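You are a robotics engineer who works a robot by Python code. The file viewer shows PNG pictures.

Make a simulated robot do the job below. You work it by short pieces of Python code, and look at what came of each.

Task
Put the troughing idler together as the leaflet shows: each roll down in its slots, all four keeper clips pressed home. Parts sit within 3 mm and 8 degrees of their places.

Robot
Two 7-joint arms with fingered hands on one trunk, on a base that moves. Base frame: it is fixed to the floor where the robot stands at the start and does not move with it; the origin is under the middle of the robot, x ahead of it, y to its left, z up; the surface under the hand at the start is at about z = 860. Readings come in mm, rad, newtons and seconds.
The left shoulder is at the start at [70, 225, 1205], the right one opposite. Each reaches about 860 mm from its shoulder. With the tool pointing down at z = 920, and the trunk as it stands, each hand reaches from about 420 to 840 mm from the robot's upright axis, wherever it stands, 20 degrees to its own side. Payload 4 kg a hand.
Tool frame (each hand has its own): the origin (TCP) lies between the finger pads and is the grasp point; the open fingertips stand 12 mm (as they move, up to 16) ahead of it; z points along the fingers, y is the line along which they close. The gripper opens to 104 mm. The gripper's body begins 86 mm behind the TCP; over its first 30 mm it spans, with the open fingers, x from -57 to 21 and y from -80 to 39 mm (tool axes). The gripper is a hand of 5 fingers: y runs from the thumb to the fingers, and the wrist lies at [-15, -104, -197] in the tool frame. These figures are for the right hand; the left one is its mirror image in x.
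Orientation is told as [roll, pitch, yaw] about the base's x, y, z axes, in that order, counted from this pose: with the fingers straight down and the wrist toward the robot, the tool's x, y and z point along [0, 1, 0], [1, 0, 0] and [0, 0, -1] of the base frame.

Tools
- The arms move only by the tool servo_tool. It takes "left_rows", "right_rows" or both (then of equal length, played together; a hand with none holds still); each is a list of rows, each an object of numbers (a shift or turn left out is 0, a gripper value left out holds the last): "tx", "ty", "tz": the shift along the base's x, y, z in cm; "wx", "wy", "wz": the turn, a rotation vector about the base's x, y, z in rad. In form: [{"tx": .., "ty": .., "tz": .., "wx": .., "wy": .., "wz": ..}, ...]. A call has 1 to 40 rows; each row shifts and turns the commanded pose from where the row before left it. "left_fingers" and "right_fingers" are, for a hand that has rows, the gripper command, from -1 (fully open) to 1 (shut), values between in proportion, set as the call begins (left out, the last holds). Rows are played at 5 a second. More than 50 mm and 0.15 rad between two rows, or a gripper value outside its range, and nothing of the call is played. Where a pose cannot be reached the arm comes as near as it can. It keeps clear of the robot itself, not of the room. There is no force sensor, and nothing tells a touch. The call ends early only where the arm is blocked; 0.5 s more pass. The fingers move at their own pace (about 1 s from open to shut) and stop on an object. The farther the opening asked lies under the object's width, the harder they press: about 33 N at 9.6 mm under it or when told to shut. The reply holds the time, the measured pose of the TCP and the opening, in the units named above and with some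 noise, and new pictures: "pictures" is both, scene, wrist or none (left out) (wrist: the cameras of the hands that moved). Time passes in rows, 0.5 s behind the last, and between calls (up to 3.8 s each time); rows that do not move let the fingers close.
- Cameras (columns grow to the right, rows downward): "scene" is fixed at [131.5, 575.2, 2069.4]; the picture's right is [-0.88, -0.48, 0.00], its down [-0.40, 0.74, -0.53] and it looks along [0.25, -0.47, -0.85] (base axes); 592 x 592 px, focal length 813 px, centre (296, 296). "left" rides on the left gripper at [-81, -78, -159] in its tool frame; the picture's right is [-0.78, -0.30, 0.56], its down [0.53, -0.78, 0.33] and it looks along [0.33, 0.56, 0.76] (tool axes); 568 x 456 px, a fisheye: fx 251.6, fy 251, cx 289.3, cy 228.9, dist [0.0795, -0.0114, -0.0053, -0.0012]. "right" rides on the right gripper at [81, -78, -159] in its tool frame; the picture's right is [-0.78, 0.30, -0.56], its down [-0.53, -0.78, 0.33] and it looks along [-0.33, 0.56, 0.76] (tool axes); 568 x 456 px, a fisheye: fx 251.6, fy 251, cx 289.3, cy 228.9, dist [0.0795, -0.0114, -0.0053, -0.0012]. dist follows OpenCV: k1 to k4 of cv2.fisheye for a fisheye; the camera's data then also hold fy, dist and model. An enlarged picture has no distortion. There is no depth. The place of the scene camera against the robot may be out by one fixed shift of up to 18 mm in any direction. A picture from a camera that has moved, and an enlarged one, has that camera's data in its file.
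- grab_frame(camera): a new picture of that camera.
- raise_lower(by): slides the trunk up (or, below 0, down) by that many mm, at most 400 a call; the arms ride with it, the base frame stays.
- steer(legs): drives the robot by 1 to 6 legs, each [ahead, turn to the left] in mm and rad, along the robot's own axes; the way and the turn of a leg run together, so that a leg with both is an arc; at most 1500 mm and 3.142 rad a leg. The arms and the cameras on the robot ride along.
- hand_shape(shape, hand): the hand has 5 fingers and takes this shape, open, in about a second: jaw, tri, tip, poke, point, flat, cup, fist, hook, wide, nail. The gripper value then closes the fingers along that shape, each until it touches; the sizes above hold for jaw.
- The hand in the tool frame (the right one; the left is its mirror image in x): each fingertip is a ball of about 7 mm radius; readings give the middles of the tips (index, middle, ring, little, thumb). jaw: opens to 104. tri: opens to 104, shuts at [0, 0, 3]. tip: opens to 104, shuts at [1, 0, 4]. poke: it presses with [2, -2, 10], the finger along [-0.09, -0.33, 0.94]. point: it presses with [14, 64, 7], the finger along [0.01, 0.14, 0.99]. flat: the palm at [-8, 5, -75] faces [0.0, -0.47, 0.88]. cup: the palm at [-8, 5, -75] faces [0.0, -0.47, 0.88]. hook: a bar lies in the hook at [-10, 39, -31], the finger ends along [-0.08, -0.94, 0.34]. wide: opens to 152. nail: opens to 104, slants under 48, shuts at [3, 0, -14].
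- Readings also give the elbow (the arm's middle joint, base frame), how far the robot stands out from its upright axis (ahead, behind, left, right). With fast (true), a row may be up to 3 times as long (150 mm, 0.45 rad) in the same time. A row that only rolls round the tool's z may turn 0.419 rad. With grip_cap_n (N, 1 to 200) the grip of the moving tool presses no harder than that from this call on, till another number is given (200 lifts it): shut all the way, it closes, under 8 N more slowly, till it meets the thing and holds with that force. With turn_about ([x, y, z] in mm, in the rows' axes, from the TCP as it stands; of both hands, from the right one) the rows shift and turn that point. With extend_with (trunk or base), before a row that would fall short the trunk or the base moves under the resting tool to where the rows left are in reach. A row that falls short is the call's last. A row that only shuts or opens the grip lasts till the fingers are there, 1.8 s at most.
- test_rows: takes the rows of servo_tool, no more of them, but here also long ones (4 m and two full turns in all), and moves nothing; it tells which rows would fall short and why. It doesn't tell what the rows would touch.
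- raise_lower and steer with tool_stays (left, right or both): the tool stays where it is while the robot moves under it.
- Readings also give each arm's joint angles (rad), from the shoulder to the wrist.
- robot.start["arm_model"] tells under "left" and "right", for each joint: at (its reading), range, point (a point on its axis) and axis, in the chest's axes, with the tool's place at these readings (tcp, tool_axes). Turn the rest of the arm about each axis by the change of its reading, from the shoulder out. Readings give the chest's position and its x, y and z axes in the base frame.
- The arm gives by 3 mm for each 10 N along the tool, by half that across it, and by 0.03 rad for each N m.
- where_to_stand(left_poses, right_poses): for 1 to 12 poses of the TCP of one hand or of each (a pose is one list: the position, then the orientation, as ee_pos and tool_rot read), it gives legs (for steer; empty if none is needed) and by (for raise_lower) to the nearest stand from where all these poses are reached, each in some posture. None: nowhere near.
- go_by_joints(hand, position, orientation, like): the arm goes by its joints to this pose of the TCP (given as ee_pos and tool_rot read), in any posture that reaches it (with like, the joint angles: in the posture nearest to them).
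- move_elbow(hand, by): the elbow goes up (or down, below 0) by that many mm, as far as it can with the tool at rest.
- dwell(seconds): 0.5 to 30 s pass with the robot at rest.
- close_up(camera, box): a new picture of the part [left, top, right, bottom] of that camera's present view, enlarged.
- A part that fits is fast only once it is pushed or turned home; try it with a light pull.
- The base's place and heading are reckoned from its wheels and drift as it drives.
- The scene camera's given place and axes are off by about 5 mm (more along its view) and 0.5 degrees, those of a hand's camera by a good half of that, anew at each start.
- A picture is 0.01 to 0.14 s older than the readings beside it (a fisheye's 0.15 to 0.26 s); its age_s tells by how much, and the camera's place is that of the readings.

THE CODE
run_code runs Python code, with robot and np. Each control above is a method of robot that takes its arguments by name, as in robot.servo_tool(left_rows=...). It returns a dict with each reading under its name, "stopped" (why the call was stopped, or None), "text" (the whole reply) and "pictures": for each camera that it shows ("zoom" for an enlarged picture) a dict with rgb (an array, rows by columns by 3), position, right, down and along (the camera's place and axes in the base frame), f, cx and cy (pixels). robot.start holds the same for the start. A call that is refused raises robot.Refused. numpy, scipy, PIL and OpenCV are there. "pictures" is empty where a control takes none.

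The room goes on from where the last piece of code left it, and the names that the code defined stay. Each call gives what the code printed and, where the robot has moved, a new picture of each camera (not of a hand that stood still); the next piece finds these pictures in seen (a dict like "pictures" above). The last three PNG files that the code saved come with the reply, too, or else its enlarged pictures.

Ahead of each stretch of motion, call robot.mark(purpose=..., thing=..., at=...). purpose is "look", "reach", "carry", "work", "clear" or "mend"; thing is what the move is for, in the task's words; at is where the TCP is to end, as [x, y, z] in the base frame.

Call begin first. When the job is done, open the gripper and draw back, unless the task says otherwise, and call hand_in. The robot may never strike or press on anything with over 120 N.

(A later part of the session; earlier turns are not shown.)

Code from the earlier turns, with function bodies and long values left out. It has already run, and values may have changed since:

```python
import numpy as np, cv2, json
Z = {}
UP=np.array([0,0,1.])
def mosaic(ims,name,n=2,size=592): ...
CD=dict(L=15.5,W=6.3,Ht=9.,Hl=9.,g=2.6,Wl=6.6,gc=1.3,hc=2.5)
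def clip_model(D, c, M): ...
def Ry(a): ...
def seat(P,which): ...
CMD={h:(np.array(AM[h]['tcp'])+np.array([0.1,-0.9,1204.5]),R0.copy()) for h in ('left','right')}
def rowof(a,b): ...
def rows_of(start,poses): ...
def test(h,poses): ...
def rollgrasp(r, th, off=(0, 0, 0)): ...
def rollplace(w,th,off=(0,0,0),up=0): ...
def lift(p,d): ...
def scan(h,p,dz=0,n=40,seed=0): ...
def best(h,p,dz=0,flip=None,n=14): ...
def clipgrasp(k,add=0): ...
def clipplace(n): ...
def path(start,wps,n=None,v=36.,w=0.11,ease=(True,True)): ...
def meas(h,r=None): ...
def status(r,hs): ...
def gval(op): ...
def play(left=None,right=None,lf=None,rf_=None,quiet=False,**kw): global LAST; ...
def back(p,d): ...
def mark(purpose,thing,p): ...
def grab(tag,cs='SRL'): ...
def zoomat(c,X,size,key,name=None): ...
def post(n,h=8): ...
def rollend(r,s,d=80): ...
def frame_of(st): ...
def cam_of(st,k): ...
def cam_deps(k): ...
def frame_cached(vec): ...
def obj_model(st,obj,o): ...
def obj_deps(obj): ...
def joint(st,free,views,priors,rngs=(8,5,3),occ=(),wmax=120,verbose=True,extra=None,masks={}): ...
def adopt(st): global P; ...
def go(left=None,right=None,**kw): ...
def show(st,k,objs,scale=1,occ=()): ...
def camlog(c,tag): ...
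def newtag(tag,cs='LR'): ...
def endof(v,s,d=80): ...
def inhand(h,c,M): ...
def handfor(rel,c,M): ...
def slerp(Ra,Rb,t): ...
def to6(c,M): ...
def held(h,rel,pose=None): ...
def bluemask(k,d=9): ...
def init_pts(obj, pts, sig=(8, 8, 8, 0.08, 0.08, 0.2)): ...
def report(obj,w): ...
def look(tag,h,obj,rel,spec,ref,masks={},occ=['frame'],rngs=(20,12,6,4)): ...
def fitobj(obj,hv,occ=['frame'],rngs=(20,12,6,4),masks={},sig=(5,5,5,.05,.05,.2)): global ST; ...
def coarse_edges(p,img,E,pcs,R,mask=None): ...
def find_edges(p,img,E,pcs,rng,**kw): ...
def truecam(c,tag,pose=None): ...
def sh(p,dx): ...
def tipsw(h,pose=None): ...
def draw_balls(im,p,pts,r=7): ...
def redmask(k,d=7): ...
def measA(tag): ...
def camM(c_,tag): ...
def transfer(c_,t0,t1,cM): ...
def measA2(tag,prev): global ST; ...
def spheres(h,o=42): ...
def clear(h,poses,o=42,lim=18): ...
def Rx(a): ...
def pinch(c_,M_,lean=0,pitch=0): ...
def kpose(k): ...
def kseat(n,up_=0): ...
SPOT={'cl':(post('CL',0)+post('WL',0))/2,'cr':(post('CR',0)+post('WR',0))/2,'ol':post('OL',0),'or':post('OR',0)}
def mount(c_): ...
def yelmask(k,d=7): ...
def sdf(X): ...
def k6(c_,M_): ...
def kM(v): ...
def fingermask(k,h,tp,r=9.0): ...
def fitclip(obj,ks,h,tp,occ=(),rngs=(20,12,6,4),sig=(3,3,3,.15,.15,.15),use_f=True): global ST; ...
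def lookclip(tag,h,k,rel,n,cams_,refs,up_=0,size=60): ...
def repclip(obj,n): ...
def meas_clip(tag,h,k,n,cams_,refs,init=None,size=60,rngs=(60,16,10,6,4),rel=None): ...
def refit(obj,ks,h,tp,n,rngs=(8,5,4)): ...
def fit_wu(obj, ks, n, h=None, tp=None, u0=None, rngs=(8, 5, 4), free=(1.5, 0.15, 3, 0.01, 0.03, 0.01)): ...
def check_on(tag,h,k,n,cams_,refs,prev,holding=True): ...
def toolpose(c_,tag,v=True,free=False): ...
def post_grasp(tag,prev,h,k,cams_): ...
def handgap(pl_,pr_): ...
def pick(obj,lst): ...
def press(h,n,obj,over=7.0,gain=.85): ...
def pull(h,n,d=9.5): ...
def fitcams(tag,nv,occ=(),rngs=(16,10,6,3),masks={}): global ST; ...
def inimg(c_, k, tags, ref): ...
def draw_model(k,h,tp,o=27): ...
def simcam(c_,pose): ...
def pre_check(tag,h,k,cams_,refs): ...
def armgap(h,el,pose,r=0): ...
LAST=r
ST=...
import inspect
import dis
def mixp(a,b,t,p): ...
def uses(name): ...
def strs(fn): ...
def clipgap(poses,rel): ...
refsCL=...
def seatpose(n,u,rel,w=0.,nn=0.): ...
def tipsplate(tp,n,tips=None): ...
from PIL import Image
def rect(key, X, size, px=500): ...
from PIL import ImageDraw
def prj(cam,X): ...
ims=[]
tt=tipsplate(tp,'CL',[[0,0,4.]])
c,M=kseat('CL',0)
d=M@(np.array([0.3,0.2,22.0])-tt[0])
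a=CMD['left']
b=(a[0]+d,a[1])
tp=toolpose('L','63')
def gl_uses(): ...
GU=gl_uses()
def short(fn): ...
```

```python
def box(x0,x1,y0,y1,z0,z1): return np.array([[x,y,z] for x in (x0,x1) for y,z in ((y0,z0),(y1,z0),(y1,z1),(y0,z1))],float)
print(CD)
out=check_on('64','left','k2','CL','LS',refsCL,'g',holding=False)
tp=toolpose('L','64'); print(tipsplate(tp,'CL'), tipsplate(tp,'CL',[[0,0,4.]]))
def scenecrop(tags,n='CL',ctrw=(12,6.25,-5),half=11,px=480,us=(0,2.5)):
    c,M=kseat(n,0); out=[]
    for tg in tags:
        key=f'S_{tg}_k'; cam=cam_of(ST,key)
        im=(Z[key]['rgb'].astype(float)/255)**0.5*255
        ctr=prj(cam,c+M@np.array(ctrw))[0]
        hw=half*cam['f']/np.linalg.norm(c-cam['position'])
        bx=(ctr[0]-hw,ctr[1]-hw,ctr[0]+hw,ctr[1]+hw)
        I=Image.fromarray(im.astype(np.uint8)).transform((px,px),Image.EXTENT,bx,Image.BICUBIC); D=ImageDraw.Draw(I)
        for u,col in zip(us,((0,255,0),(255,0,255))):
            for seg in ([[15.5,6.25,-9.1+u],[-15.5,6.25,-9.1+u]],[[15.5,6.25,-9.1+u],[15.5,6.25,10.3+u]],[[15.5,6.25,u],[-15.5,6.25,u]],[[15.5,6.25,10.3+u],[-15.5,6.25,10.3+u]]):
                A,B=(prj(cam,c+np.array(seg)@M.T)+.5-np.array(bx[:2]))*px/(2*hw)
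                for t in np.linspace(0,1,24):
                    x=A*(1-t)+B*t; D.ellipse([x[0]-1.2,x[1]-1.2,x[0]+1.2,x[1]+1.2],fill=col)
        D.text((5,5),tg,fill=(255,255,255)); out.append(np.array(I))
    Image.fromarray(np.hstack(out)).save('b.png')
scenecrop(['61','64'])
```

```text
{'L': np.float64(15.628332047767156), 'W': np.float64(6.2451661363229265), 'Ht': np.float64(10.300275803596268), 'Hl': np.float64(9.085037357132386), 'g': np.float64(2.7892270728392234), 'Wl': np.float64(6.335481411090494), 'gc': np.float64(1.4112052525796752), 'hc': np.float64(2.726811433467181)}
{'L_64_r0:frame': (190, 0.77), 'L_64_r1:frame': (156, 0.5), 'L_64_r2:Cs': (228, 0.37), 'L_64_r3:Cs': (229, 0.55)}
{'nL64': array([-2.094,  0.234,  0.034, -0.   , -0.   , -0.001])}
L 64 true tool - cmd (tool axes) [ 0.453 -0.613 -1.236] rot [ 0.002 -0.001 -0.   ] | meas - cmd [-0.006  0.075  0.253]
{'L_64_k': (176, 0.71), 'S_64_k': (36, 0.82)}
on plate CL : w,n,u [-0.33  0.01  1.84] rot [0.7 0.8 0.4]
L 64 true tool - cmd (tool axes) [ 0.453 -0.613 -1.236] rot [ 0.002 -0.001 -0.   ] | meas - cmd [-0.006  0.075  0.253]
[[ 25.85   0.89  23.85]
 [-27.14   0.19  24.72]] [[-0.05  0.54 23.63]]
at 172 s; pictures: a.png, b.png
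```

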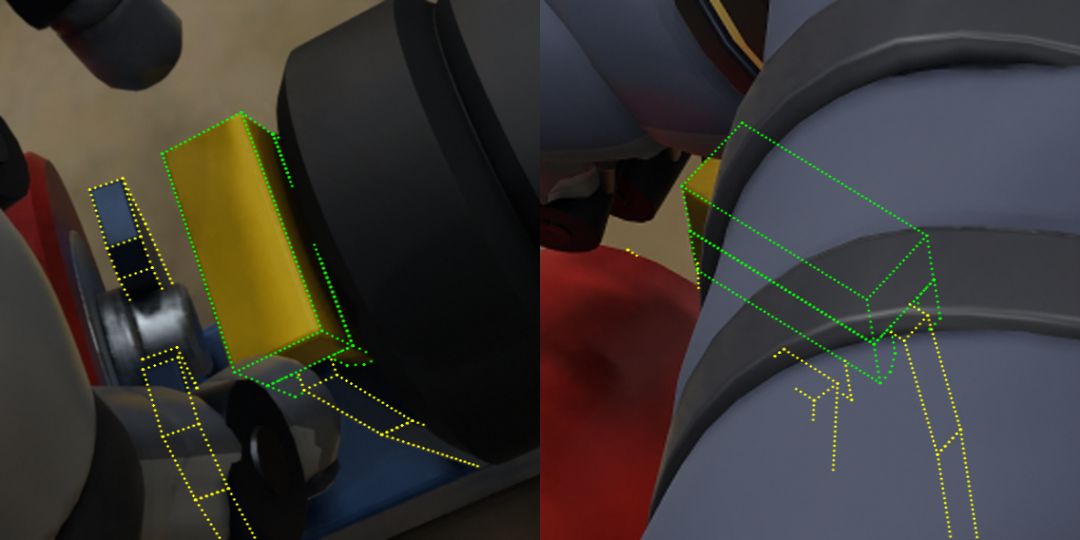

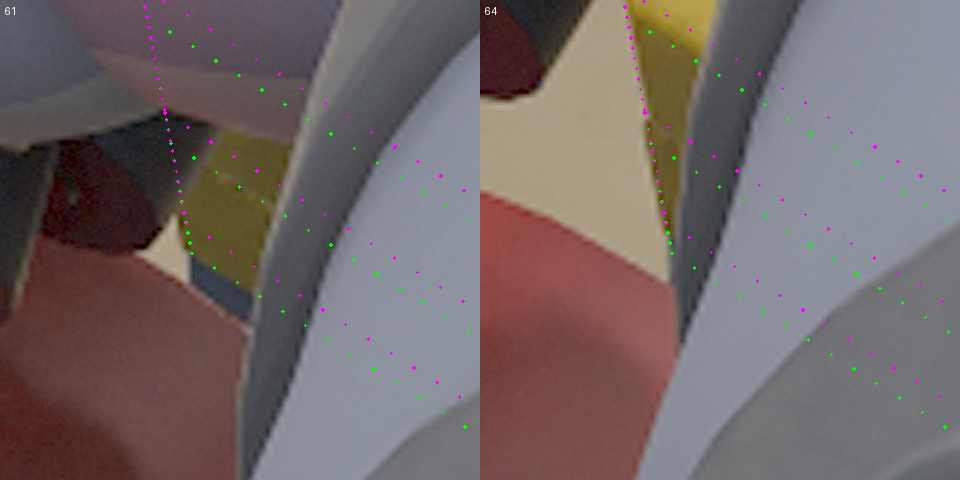

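```python
c,M=kseat('CL',0)
a=(CMD['left'][0]+M@np.array([0,-0.6,0]),CMD['left'][1])
PP=[a,a,lift(a,-1)]+[lift(a,-z) for z in (4.5,8,12,16,19.5,19.5,19.5,19.5)]
mark('work','keeper clip',lift(a,-6.3))
r=go(left=PP,lf=1.0,grip_cap_n=20)
out=check_on('65','left','k2','CL','LS',refsCL,'home',holding=False)
tp=toolpose('L','65'); print(tipsplate(tp,'CL'))
scenecrop(['64','65'])
```

```text
left pos [612.2   6.5 985.2] err [-2.254 -2.242 14.649] rot err [-0.008 -0.007 -0.004] open 0.1 
   q [2.36, 0.319, -2.162, 1.82, 1.602, -0.866, 1.424] elbow [377.5, 310.9, 1279.1] 
   tips [[-1.9, 3.6, 4.4], [9.2, -3.0, -56.7], [25.1, -5.4, -64.0], [37.0, -5.5, -68.4], [4.3, -1.8, 1.6]]
t 175.7 stopped None chest [70.9, -1.2, 1062.2]
{'L_65_r0:frame': (212, 0.73), 'L_65_r1:frame': (158, 0.43), 'L_65_r2:Cs': (230, 0.57), 'L_65_r3:Cs': (226, 0.44)}
{'nL65': array([-0.62 , -0.044,  0.215, -0.   , -0.001, -0.002])}
L 65 true tool - cmd (tool axes) [ -3.478  -1.985 -14.892] rot [-0.009 -0.01   0.003] | meas - cmd [ -3.853  -2.053 -14.34 ]
{'L_65_k': (134, 0.52), 'S_65_k': (45, 0.61)}
on plate CL : w,n,u [-0.13  0.07  0.61] rot [ 0.9 -0.4  0.6]
L 65 true tool - cmd (tool axes) [ -3.478  -1.985 -14.892] rot [-0.009 -0.01   0.003] | meas - cmd [ -3.853  -2.053 -14.34 ]
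[[ 2.37 -4.58 17.93]
 [-3.19  1.76 20.03]]
at 176 s; pictures: scene, left, a.png, b.png
```

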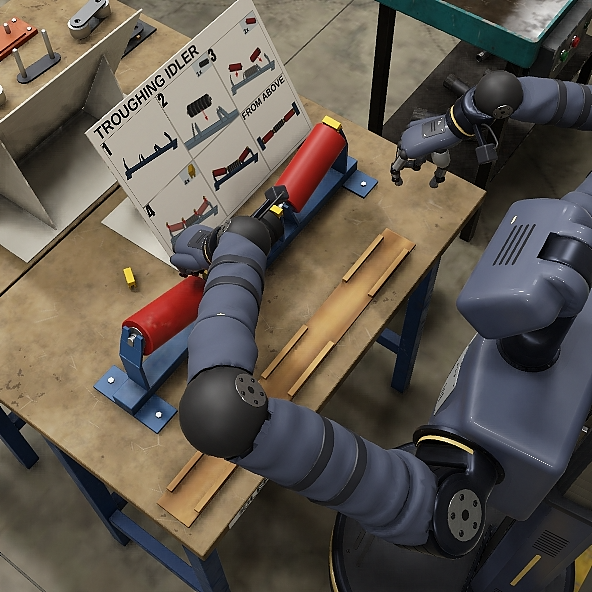

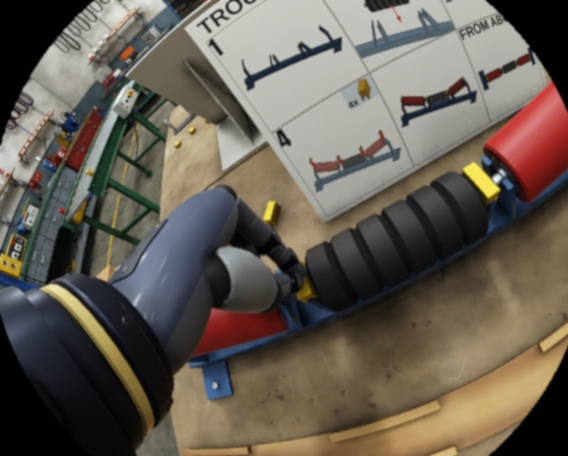

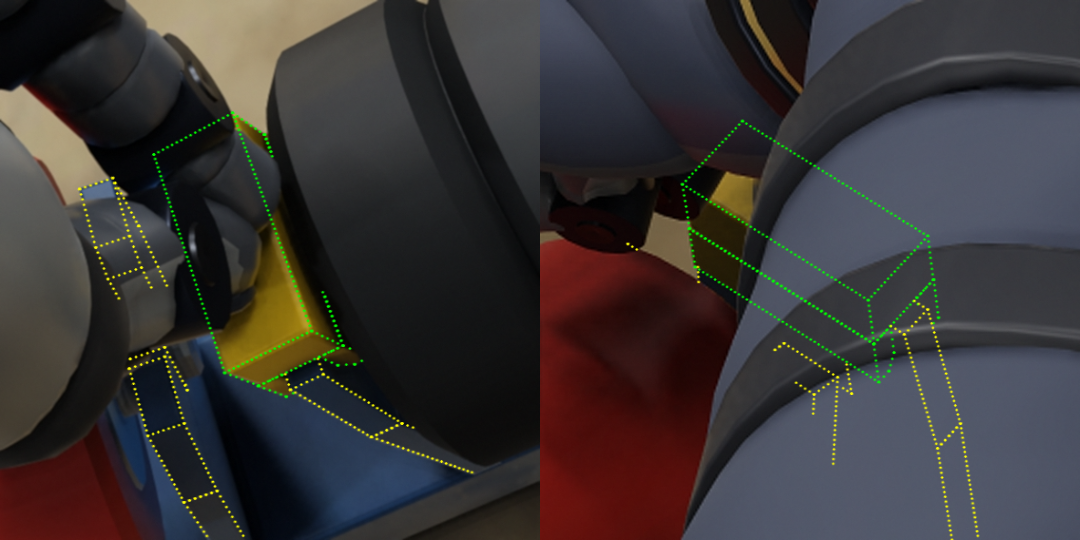

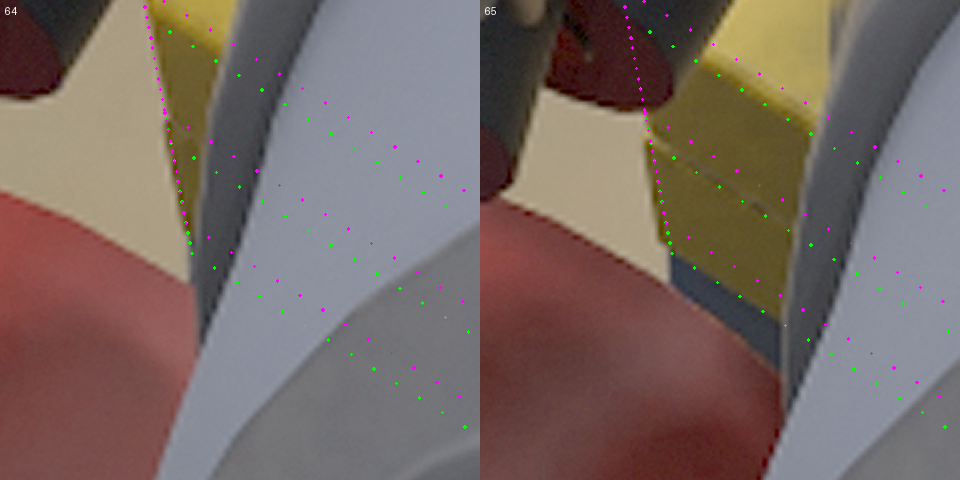

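```python
a=CMD['left']
PP=[lift(a,z) for z in (7,14,18.5,18.5,18.5)]
mark('work','keeper clip',PP[-1])
r=go(left=PP)
out=check_on('66','left','k2','CL','LS',refsCL,'home',holding=False)
tp=toolpose('L','66'); print(tipsplate(tp,'CL'))
scenecrop(['65','66'])
```

```text
left pos [613.9   8.  989.5] err [-0.554 -0.742  0.449] rot err [-0.002  0.003 -0.001] open 0.1 
   q [2.363, 0.323, -2.149, 1.81, 1.628, -0.89, 1.395] elbow [376.4, 311.9, 1281.7] 
   tips [[-2.3, 2.1, 3.7], [9.3, -3.9, -54.1], [25.0, -6.6, -61.4], [35.6, -6.9, -66.8], [5.1, -4.0, 1.0]]
t 177.2 stopped None chest [72.9, -0.5, 1061.3]
{'L_66_r0:frame': (212, 1.04), 'L_66_r1:frame': (157, 0.53), 'L_66_r2:Cs': (234, 0.55), 'L_66_r3:Cs': (224, 0.63)}
{'nL66': array([-0.711,  0.349,  0.631,  0.001,  0.002, -0.001])}
L 66 true tool - cmd (tool axes) [-0.278 -0.728 -1.087] rot [ 0.002 -0.001  0.   ] | meas - cmd [-0.834 -0.477 -0.369]
{'L_66_k': (160, 0.73), 'S_66_k': (41, 1.01)}
on plate CL : w,n,u [-0.36  0.22  0.54] rot [1.3 0.6 0.3]
L 66 true tool - cmd (tool axes) [-0.278 -0.728 -1.087] rot [ 0.002 -0.001  0.   ] | meas - cmd [-0.834 -0.477 -0.369]
[[ 2.01 -3.01 23.06]
 [-4.26  4.47 25.06]]
at 179 s; pictures: scene, left, a.png, b.png
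```

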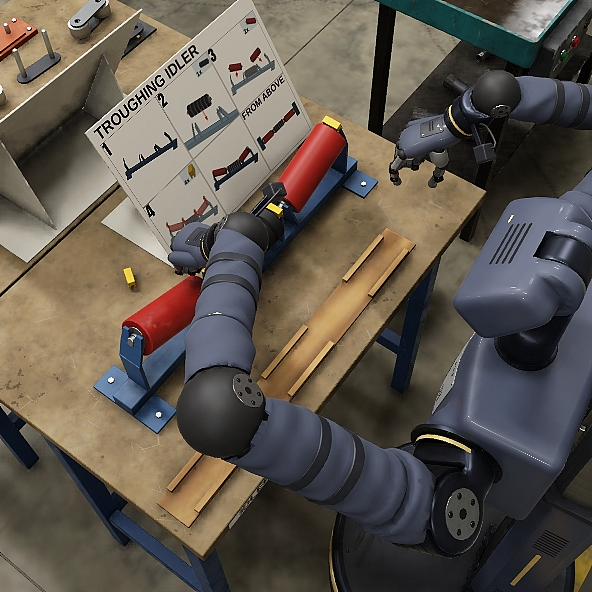

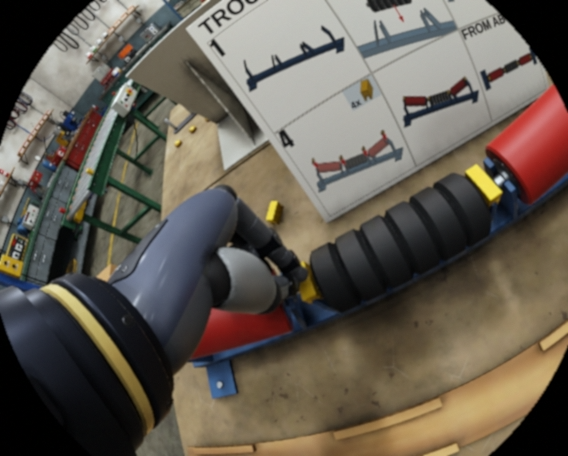

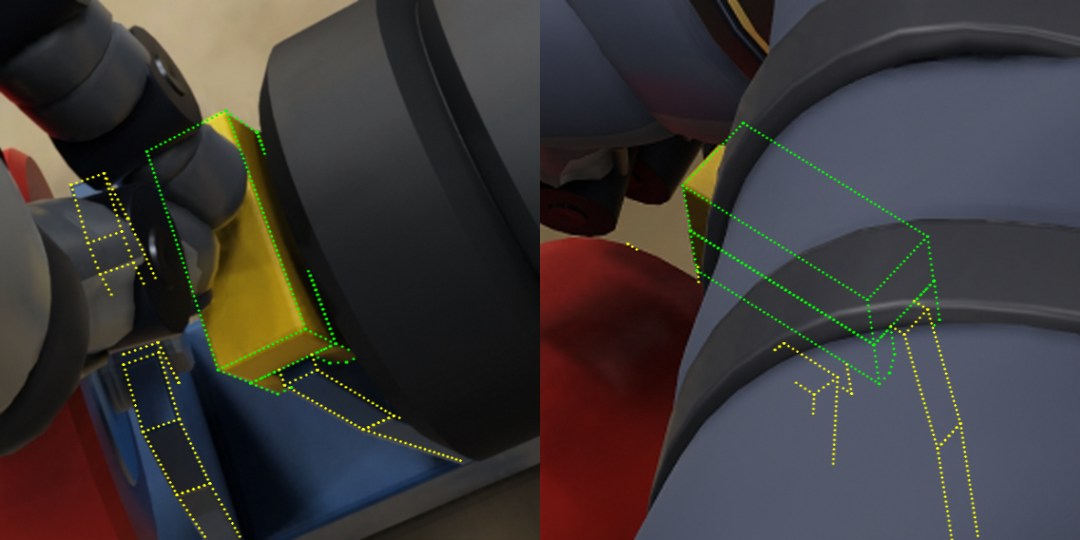

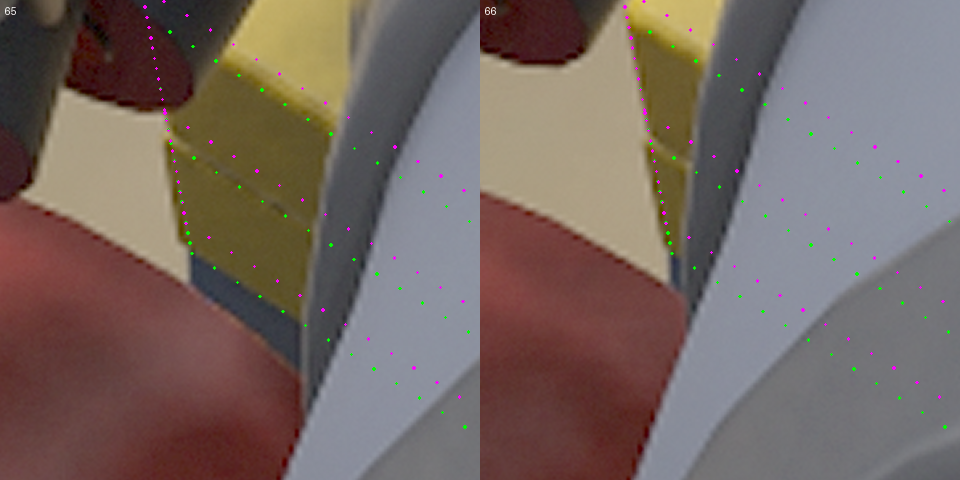

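```python
tt=tipsplate(tp,'CL',[[.3,20.3,3.5],[.3,-20.3,3.5]]); print(tt)
c,M=kseat('CL',0)
d=M@(np.array([0,0.3,7.6])-tt.mean(0)); print(d)
a=CMD['left']; b=(a[0]+d,a[1])
mark('reach','keeper clip',b)
r=go(left=[a,a,a,(a[0]+d*0.3,a[1]),(a[0]+d*0.75,a[1]),b],lf=gval(40))
print(LAST['left_opening'])
```

```text
[[ 20.14   0.02  22.93]
 [-20.44  -0.93  23.11]]
[  0.243   0.73  -15.42 ]
left pos [615.9   8.  973.6] err [ 1.203 -1.472 -0.031] rot err [-0.002  0.003 -0.001] open 41.3 
   q [2.349, 0.311, -2.178, 1.824, 1.592, -0.855, 1.435] elbow [378.2, 311.0, 1277.9] 
   tips [[-0.4, 27.3, 4.3], [8.2, -3.9, -46.3], [25.4, -7.0, -54.7], [36.9, -8.6, -62.3], [-0.1, -28.4, 2.7]]
t 181.1 stopped None chest [72.8, -0.6, 1063.1]
41.3
at 181 s; pictures: scene, left
```

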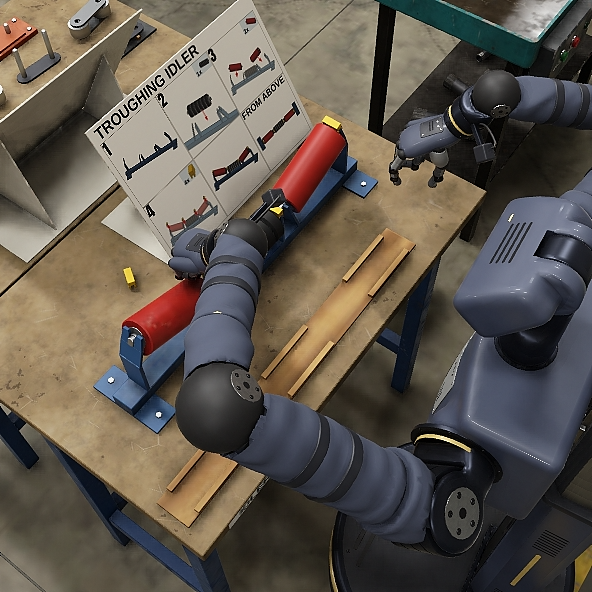

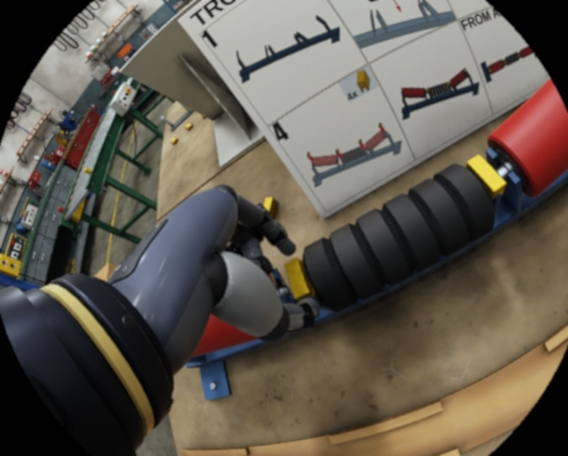

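```python
a=CMD['left']
PP=[a,a,a,a]+[lift(a,z) for z in (1.5,3,3,3,3)]
mark('work','keeper clip',PP[-1])
r=go(left=PP,lf=1.0,grip_cap_n=20)
out=check_on('67','left','k2','CL','LS',refsCL,'home',holding=True)
tp=toolpose('L','67'); print(tipsplate(tp,'CL'))
scenecrop(['66','67'])
```

```text
left pos [615.9   8.1 973.9] err [ 1.203 -1.372 -2.731] rot err [-0.001  0.005 -0.003] open 25.9 
   q [2.351, 0.312, -2.176, 1.824, 1.592, -0.857, 1.433] elbow [379.4, 310.6, 1278.1] 
   tips [[-0.3, 18.3, 3.6], [9.2, -2.6, -59.0], [25.2, -4.8, -65.4], [36.6, -6.1, -71.8], [0.0, -22.8, 3.3]]
t 183.7 stopped None chest [73.3, -0.6, 1063.0]
{'L_67_r0:frame': (187, 0.76), 'L_67_r1:frame': (159, 0.62), 'L_67_r2:Cs': (237, 0.63), 'L_67_r3:Cs': (225, 0.43)}
{'nL67': array([-1.165,  0.661,  1.379, -0.   ,  0.   , -0.002])}
L 67 true tool - cmd (tool axes) [-0.418  0.548  1.864] rot [ 0.005 -0.003  0.001] | meas - cmd [-0.976  1.343  2.834]
{'L_67_k': (73, 0.8), 'S_67_k': (17, 0.93)}
on plate CL : w,n,u [-0.11  0.12  0.72] rot [0.7 0.5 0.5]
L 67 true tool - cmd (tool axes) [-0.418  0.548  1.864] rot [ 0.005 -0.003  0.001] | meas - cmd [-0.976  1.343  2.834]
[[ 19.58  -0.3    7.5 ]
 [-21.52  -0.89   8.06]]
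at 184 s; pictures: scene, left, a.png, b.png
```

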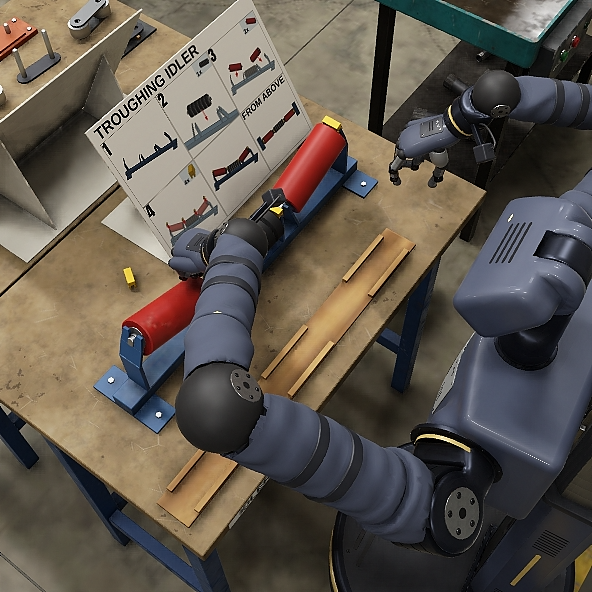

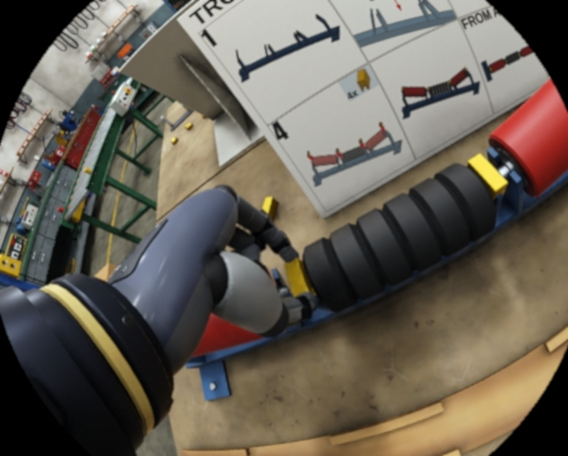

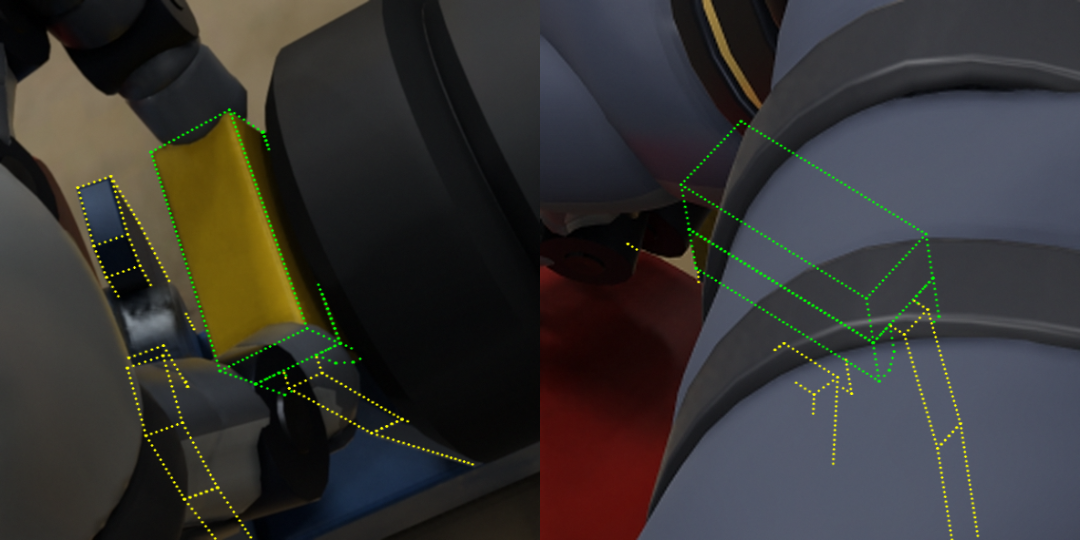

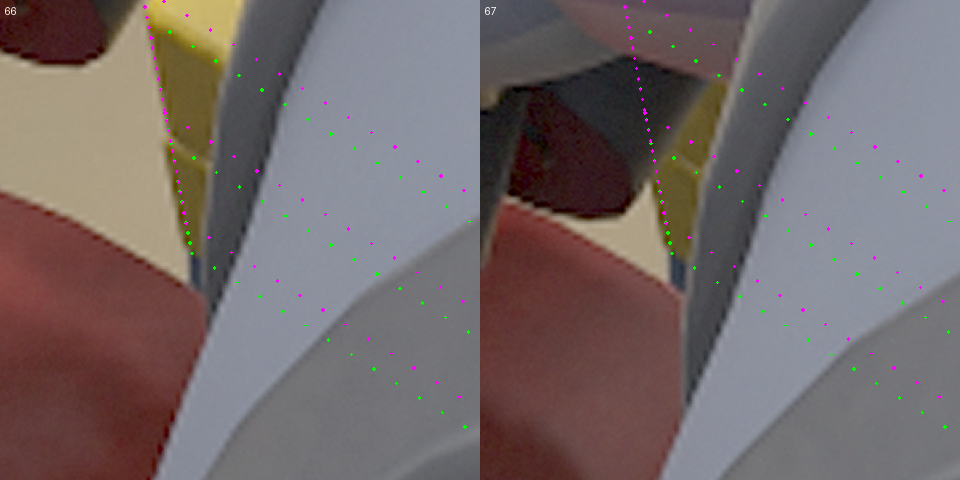

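```python
ST['k2s']=ST['k2_67']
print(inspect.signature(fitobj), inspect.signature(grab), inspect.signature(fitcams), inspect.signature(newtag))
print(short(pre_check)); print(); print(short(fitobj)); print(); print(short(post_grasp))
print(ST['k1'])
```

```text
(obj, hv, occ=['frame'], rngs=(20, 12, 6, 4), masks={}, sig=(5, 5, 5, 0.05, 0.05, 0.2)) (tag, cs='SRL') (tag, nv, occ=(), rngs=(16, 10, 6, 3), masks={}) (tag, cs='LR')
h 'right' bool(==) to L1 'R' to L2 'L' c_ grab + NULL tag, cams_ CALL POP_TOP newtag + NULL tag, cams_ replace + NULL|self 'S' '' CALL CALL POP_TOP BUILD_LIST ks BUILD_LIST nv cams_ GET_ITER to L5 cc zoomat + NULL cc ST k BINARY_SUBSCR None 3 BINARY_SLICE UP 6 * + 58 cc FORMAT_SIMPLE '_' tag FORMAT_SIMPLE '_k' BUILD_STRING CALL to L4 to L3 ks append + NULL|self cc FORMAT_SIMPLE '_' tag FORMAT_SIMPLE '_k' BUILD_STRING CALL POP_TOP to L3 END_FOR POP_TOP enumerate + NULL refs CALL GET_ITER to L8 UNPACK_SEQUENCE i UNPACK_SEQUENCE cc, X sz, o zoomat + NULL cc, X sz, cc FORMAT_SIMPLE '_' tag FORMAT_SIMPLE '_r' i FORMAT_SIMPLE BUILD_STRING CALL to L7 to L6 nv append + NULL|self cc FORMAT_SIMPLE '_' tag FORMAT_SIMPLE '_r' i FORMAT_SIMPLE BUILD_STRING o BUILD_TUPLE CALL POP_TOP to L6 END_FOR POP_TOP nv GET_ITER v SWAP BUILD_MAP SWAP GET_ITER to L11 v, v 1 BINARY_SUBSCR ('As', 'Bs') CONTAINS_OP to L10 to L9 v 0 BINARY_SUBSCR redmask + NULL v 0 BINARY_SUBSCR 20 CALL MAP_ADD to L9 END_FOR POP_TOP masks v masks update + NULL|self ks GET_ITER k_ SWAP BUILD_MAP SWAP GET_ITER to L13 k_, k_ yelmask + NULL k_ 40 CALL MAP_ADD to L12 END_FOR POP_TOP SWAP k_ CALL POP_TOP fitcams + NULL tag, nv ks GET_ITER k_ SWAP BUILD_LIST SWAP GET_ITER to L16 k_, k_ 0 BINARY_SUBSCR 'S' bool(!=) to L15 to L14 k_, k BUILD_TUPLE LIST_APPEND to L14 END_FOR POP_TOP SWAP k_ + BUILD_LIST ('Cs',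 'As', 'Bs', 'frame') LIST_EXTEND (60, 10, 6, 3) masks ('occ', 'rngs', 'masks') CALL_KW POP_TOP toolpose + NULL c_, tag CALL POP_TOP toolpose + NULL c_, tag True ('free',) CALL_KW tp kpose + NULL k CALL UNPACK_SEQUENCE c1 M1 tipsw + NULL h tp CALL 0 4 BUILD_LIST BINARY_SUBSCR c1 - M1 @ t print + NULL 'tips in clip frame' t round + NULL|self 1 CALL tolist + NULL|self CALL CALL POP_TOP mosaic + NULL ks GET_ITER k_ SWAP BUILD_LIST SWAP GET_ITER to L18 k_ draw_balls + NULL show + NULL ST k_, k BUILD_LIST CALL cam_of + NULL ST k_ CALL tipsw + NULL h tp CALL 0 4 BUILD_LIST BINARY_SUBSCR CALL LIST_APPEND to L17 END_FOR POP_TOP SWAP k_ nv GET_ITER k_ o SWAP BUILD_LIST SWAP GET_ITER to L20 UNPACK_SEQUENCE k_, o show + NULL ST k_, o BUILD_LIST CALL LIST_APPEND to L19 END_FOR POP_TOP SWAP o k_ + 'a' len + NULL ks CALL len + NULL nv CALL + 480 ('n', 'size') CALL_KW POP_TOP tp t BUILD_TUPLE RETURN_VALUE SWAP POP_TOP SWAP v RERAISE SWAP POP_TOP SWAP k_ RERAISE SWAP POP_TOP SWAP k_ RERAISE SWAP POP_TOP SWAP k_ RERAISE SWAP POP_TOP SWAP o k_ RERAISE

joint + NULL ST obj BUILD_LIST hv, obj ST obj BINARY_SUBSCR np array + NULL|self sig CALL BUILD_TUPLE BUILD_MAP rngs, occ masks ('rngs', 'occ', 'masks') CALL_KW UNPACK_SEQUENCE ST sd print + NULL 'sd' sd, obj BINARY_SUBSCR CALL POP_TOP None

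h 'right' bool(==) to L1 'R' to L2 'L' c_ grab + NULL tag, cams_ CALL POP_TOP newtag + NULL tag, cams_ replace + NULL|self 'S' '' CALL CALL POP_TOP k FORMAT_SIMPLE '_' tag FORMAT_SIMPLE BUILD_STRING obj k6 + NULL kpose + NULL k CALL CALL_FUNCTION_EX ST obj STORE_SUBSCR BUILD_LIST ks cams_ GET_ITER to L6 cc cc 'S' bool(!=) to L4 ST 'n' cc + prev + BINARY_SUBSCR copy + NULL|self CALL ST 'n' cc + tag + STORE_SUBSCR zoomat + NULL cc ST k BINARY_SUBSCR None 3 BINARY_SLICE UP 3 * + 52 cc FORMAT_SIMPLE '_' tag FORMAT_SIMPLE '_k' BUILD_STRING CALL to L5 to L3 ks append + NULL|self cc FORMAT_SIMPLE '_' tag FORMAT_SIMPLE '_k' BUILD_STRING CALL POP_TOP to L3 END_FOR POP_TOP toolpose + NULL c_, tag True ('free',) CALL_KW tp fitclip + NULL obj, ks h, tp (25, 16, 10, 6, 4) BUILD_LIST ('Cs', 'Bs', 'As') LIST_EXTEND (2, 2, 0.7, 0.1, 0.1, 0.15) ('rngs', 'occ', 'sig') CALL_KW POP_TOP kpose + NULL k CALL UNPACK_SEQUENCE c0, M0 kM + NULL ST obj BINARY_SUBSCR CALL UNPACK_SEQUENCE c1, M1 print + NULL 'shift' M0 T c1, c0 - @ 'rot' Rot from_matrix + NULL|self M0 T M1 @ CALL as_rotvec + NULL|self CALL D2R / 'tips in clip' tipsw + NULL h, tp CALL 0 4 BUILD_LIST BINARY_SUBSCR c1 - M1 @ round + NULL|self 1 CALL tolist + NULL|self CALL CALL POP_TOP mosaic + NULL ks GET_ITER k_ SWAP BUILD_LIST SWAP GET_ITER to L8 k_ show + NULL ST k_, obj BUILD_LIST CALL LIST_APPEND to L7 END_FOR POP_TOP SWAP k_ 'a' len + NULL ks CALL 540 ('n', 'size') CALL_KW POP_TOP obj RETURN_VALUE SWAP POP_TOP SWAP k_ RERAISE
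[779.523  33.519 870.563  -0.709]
at 184 s; pictures: none, as the robot has not moved
```

```python
X=ST['k1'][:3]
zoomat('S',X,60,'S_67_k1'); zoomat('L',X,70,'L_67_k1')
mosaic([show(ST,'S_67_k1',['k1']),show(ST,'L_67_k1',['k1'])],'a',n=2,size=540)
g1=pinch(*kpose('k1'),-3); print(g1)
a=CMD['left']
h1=lift(g1,35)
wps=[lift(a,38), mixp(a,g1,0.25,[665,14,1022]), mixp(a,g1,0.7,[745,26,1005]), mixp(a,g1,0.97,[775,32,960]), h1]
PP=path(a,wps)
for q_ in PP: print(q_[0].round(0),end=' ')
print(); print(clear('left',PP[2:]+[g1],43,lim=25))
for lean in (-8,-5,-3,0,3):
    print(lean, clear('left',[pinch(*kpose('k1'),lean)],43,lim=25))
g=g1
wr=g[0]+g[1]@np.array([15,-104,-197.]); print('wrist',wr)
print(short(armgap))
```

```text
(array([779.643,  33.658, 880.98 ]), array([[ 0.651,  0.759, -0.034],
       [ 0.758, -0.651, -0.04 ],
       [-0.052,  0.   , -0.999]]))
[615.   9. 988.] [ 615.    9. 1015.] [ 645.   12. 1021.] [ 677.   15. 1022.] [ 708.   20. 1017.] [ 735.   24. 1009.] [756.  28. 996.] [772.  31. 970.] [778.  33. 942.] [779.  34. 923.] [780.  34. 916.] 
{'itip-table': 8.6, 'ttip-table': 9.6, 'index-table': 16.6, 'thumb-table': 17.6}
-8 {'itip-table': 8.6, 'ttip-table': 9.6, 'index-table': 16.6, 'thumb-table': 17.5}
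-5 {'itip-table': 8.6, 'ttip-table': 9.6, 'index-table': 16.6, 'thumb-table': 17.5}
-3 {'itip-table': 8.6, 'ttip-table': 9.6, 'index-table': 16.6, 'thumb-table': 17.6}
0 {'itip-table': 8.6, 'ttip-table': 9.6, 'index-table': 16.6, 'thumb-table': 17.6}
3 {'itip-table': 8.6, 'ttip-table': 9.6, 'index-table': 16.5, 'thumb-table': 17.6}
wrist [ 717.209  120.592 1076.925]
pose 0 BINARY_SUBSCR pose 1 BINARY_SUBSCR np array + NULL|self h 'left' bool(==) to L1 15 to L2 -15 -104 -197.0 BUILD_LIST CALL @ + wr np array + NULL|self el CALL wr np array + NULL|self el CALL - np linspace + NULL|self 0 1 40 CALL None None BUILD_SLICE None BUILD_TUPLE BINARY_SUBSCR * + X sdf + NULL X CALL items + NULL|self CALL GET_ITER k d SWAP BUILD_MAP SWAP GET_ITER to L5 UNPACK_SEQUENCE k, d d min + NULL|self CALL r - 90 bool(<) to L4 to L3 k round + NULL float + NULL d min + NULL|self CALL r - CALL 1 CALL X, d argmin + NULL|self CALL BINARY_SUBSCR round + NULL|self CALL BUILD_TUPLE MAP_ADD to L3 END_FOR POP_TOP SWAP d k RETURN_VALUE SWAP POP_TOP SWAP d k RERAISE
at 184 s; pictures: a.png
```

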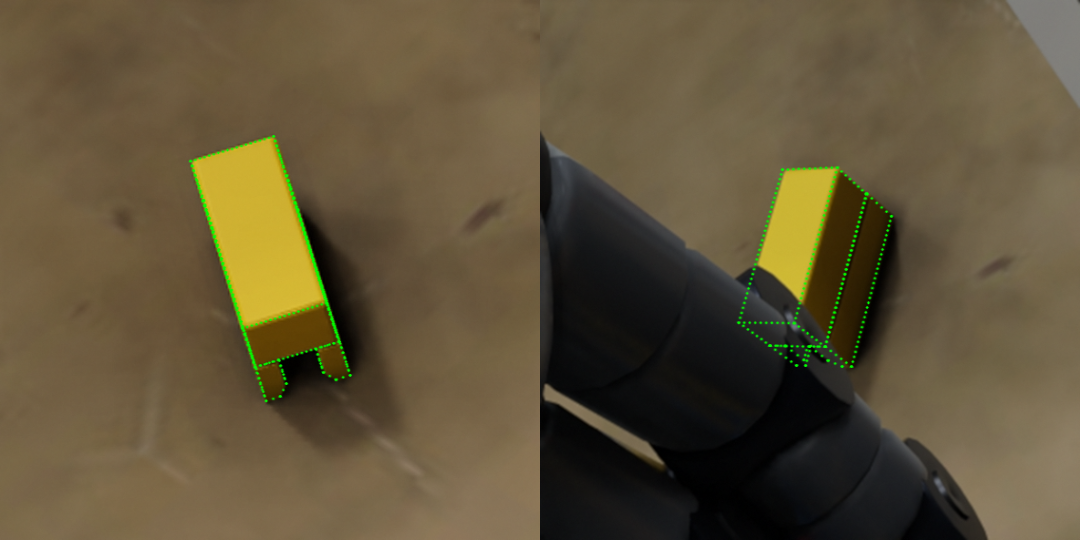

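```python
c1,M1=kpose('k1')
g1=pinch(c1+M1[:,1]*1.3+UP*0.8,M1,-3); h1=lift(g1,28)
a=CMD['left']
mark('clear','keeper clip',lift(a,38))
r=go(left=[lift(a,-2),lift(a,-1),lift(a,10),lift(a,30)],lf=gval(45))
a=CMD['left']
wps=[mixp(a,g1,0.1,[630,11,1018]), mixp(a,g1,0.3,[672,15,1022]), mixp(a,g1,0.7,[745,26,1003]), mixp(a,g1,0.97,[775,32,958]), h1]
PP=path(a,wps)+[h1]
print(clear('left',PP,45,lim=25))
mark('reach','keeper clip',g1)
r=go(left=PP)
print(armgap('left',LAST['left_elbow'],meas('left')), armgap('left',LAST['left_elbow'],g1))
```

```text
left pos [ 615.2    9.2 1007.9] err [ 0.503 -0.272  1.269] rot err [-0.001  0.002 -0.003] open 44.9 
   q [2.379, 0.333, -2.128, 1.787, 1.669, -0.915, 1.347] elbow [367.5, 319.1, 1285.6] 
   tips [[0.3, 28.9, 4.2], [9.3, -4.0, -50.0], [25.2, -7.0, -59.3], [37.7, -8.5, -66.4], [0.1, -30.7, 2.4]]
t 185.0 stopped None chest [72.8, -0.4, 1063.0]
{}
left pos [780.8  33.  909.7] err [ 0.31  -1.644 -0.08 ] rot err [ 0.003  0.006 -0.003] open 45.8 
   q [1.778, 0.271, -1.859, 0.962, 1.972, -0.864, -0.084] elbow [459.7, 294.5, 1124.8] 
   tips [[0.3, 28.9, 4.2], [9.1, -4.3, -46.6], [25.5, -7.2, -55.1], [37.7, -9.0, -62.3], [0.1, -30.7, 2.4]]
t 187.3 stopped None chest [73.4, -0.1, 1060.8]
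{'Bs': (76.7, array([ 646.,  169., 1111.])), 'OL': (84.8, array([ 646.,  169., 1111.]))} {'Bs': (56.1, array([ 652.,  166., 1090.])), 'OL': (64.0, array([ 652.,  166., 1090.]))}
at 187 s; pictures: scene, left
```

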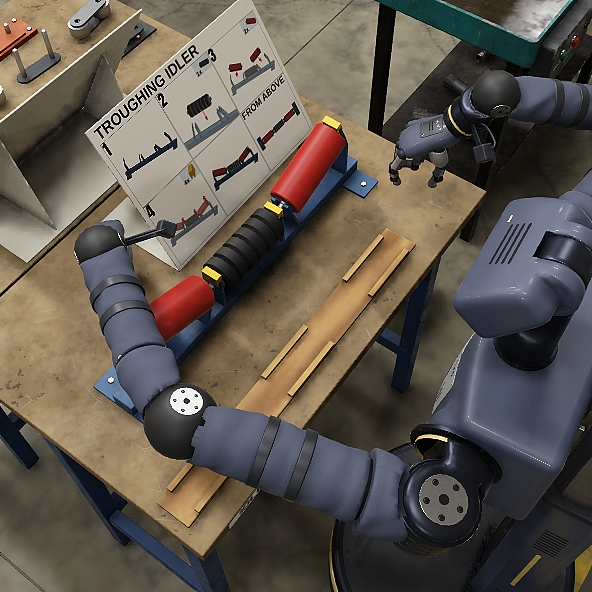

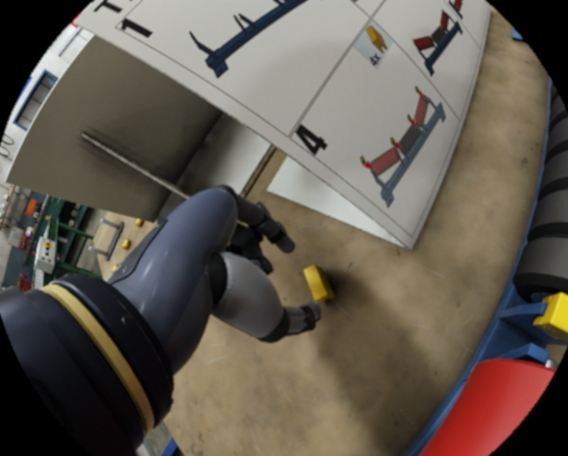

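```python
mark('reach','keeper clip',g1)
LAST=robot.move_elbow(hand='left',by=55)
print(LAST['stopped'],LAST['left_elbow'],LAST['left_joint angles'],meas('left')[0]-CMD['left'][0])
print(armgap('left',LAST['left_elbow'],g1))
print(short(play))
```

```text
None [449.6, 265.6, 1176.0] [1.963, 0.168, -2.321, 0.967, 2.525, -0.686, -0.278] [-0.99  -1.544  0.62 ]
{'Bs': (68.1, array([ 663.,  151., 1098.])), 'OL': (76.7, array([ 663.,  151., 1098.]))}
BUILD_MAP a max + NULL len + NULL left COPY TO_BOOL to L1 POP_TOP BUILD_LIST CALL len + NULL right COPY TO_BOOL to L2 POP_TOP BUILD_LIST CALL CALL n 'left' left, lf BUILD_TUPLE 'right' right, rf_ BUILD_TUPLE BUILD_TUPLE GET_ITER to L6 UNPACK_SEQUENCE h, ps f ps TO_BOOL to L4 to L3 list + NULL ps CALL ps -1 BINARY_SUBSCR BUILD_LIST n len + NULL ps CALL - * + ps rows_of + NULL CMD h BINARY_SUBSCR ps CALL a, h '_rows' + STORE_SUBSCR f to L5 to L3 f, a h '_fingers' + STORE_SUBSCR to L3 END_FOR POP_TOP robot servo_tool PUSH_NULL () BUILD_MAP a DICT_MERGE kw DICT_MERGE CALL_FUNCTION_EX r, r LAST 'left' left BUILD_TUPLE 'right' right BUILD_TUPLE BUILD_TUPLE GET_ITER to L9 UNPACK_SEQUENCE h, ps ps TO_BOOL to L8 to L7 ps -1 BINARY_SUBSCR CMD h STORE_SUBSCR to L7 END_FOR POP_TOP r 'stopped' BINARY_SUBSCR TO_BOOL to L10 print + NULL 'STOPPED' r 'text' BINARY_SUBSCR CALL POP_TOP quiet TO_BOOL to L14 status + NULL r 'left' left BUILD_TUPLE 'right' right BUILD_TUPLE BUILD_TUPLE GET_ITER h ps SWAP BUILD_LIST SWAP GET_ITER to L13 UNPACK_SEQUENCE h, ps ps TO_BOOL to L12 to L11 h LIST_APPEND to L11 END_FOR POP_TOP SWAP ps h CALL POP_TOP r RETURN_VALUE SWAP POP_TOP SWAP ps h RERAISE
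at 188 s; pictures: scene
```

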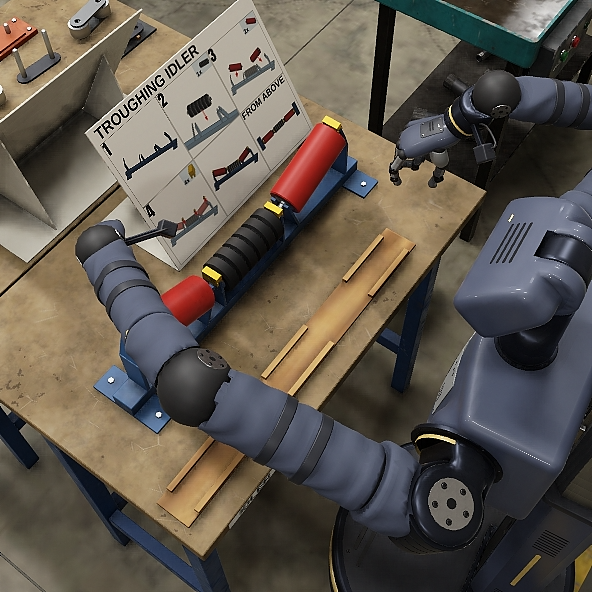

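```python
refs1=[('L',SPOT['cl']-UP*25,75,'frame'),('L',endof(ST['Bs'],-1,50),80,'Bs'),('L',endof(ST['Cs'],1,40),80,'Cs')]
tp,t=pre_check('68','left','k1','L',refs1)
print(t, t.mean(0))
```

```text
{'L_68_r0:frame': (173, 0.58), 'L_68_k:k1': (262, 0.55)}
{'nL68': array([-0.206,  1.254,  0.418,  0.   , -0.001,  0.   ])}
L 68 true tool - cmd (tool axes) [-1.309 -1.274  0.072] rot [ 0.005 -0.001  0.002] | meas - cmd [-1.846  0.255 -0.524]
L 68 true tool - cmd (tool axes) [-1.274 -1.24   0.142] rot [ 0.005 -0.001  0.002] | meas - cmd [-1.846  0.255 -0.524]
tips in clip frame [[27.6, 0.2, 34.9], [-32.0, 0.2, 37.0]]
[[ 27.64    0.221  34.873]
 [-31.951   0.239  36.963]] [-2.156  0.23  35.918]
at 188 s; pictures: a.png
```

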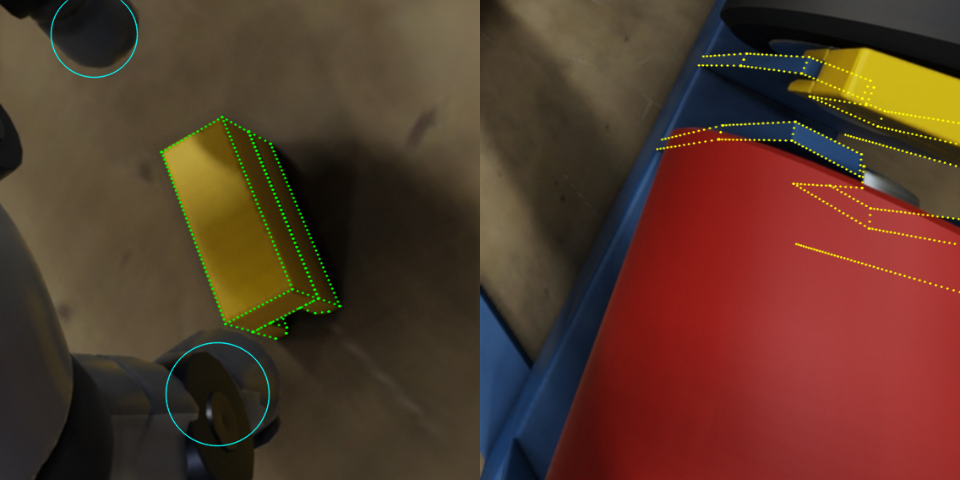

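```python
d=M1@np.array([1.3,1.3,-28.2])
a=CMD['left']; b=(a[0]+d,a[1])
mark('reach','keeper clip',b)
dxy=np.array([d[0],d[1],0])
r=go(left=[(a[0]+dxy+UP*-9,a[1]),(a[0]+dxy+UP*-20,a[1]),(a[0]+dxy+UP*-26.5,a[1]),b,b],lf=gval(42))
print(armgap('left',LAST['left_elbow'],meas('left')))
tp,t=pre_check('69','left','k1','L',refs1[:1])
print(t.mean(0))
```

```text
left pos [782.   34.8 881.1] err [-0.323  0.016 -0.48 ] rot err [ 0.002  0.003 -0.003] open 41.8 
   q [1.88, 0.195, -2.236, 0.963, 2.384, -0.672, -0.232] elbow [459.1, 271.0, 1151.6] 
   tips [[0.1, 28.2, 3.8], [9.1, -4.3, -46.6], [25.5, -7.2, -55.1], [37.7, -9.0, -62.3], [-0.6, -28.8, 2.9]]
t 189.6 stopped None chest [73.7, -1.2, 1063.9]
{'Bs': (63.2, array([ 653.,  160., 1096.])), 'OL': (71.6, array([ 660.,  156., 1095.]))}
{'L_69_k:k1': (261, 0.57)}
{'nL69': array([-0.499,  0.552, -1.574, -0.   , -0.   , -0.   ])}
L 69 true tool - cmd (tool axes) [ 0.102 -1.679 -0.884] rot [ 0.004 -0.     0.002] | meas - cmd [-0.173 -0.255  0.49 ]
L 69 true tool - cmd (tool axes) [ 0.71  -1.097  0.313] rot [ 0.004 -0.     0.002] | meas - cmd [-0.173 -0.255  0.49 ]
tips in clip frame [[28.4, 3.3, 6.8], [-28.6, 2.8, 8.0]]
[-0.111  3.051  7.415]
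at 190 s; pictures: scene, left, a.png
```

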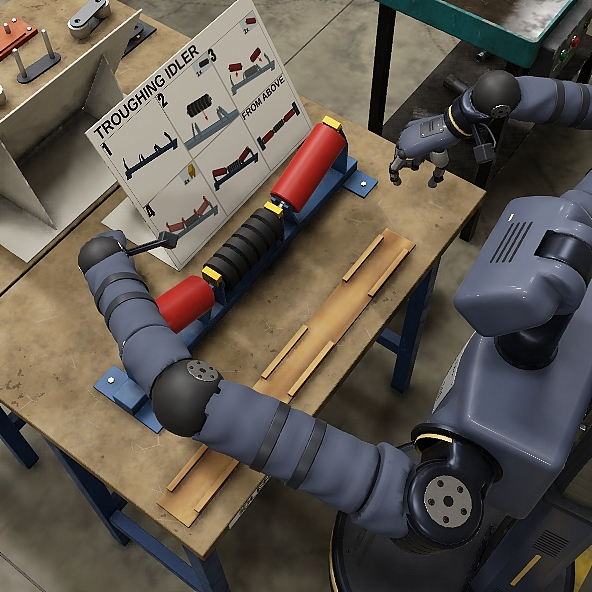

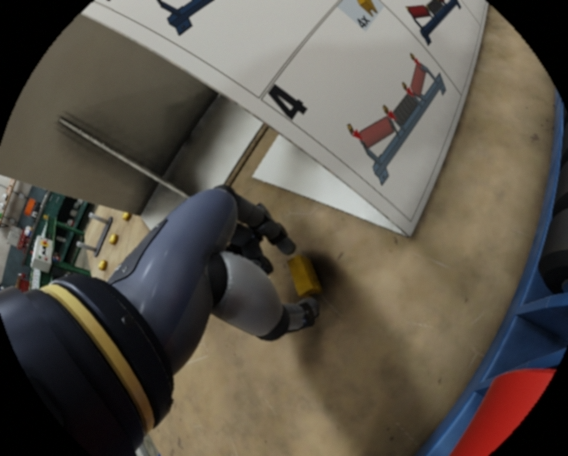

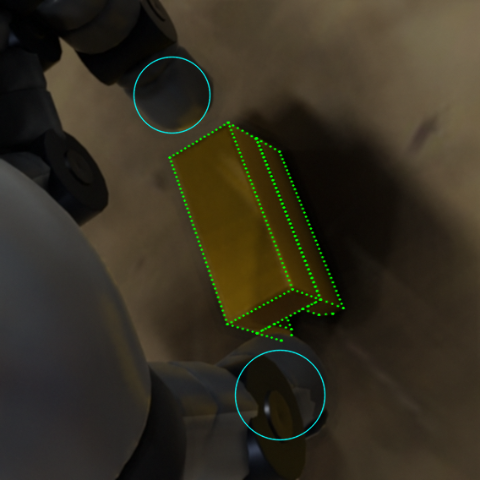

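```python
a=CMD['left']; b=(a[0]+M1@np.array([0,-1.3,-0.3]),a[1])
mark('reach','keeper clip',b)
r=go(left=[b,b,b,b],lf=1.0,grip_cap_n=20)
obj=post_grasp('70','69','left','k1','L')
cM=kM(ST[obj]); rel=inhand('left',*cM); print(rel)
```

```text
left pos [780.9  33.3 881.5] err [-0.576 -0.497  0.22 ] rot err [ 0.002  0.003 -0.003] open 29.1 
   q [1.881, 0.192, -2.238, 0.965, 2.384, -0.668, -0.229] elbow [458.8, 271.2, 1151.6] 
   tips [[0.4, 19.2, 2.9], [9.5, -2.8, -50.6], [24.7, -7.2, -58.0], [35.3, -6.8, -65.8], [-0.5, -22.4, 1.9]]
t 190.8 stopped None chest [73.5, -1.1, 1063.9]
L 70 true tool - cmd (tool axes) [-0.406  0.024 -0.43 ] rot [ 0.003 -0.001  0.002] | meas - cmd [-0.763 -0.113 -0.18 ]
{'L_70_k:k1_70': (198, 0.49)}
sd [0.304 0.085 0.561 0.009 0.02  0.008]
shift [0.797 0.053 0.049] rot [-1.354 -2.435 -1.152] tips in clip [[20.0, 1.5, 7.4], [-21.5, -0.2, 10.3]]
(array([-0.865, -0.503, 10.806]), array([[-0.022,  0.999, -0.028],
       [ 0.999,  0.021, -0.042],
       [-0.042, -0.029, -0.999]]))
at 191 s; pictures: scene, left, a.png
```

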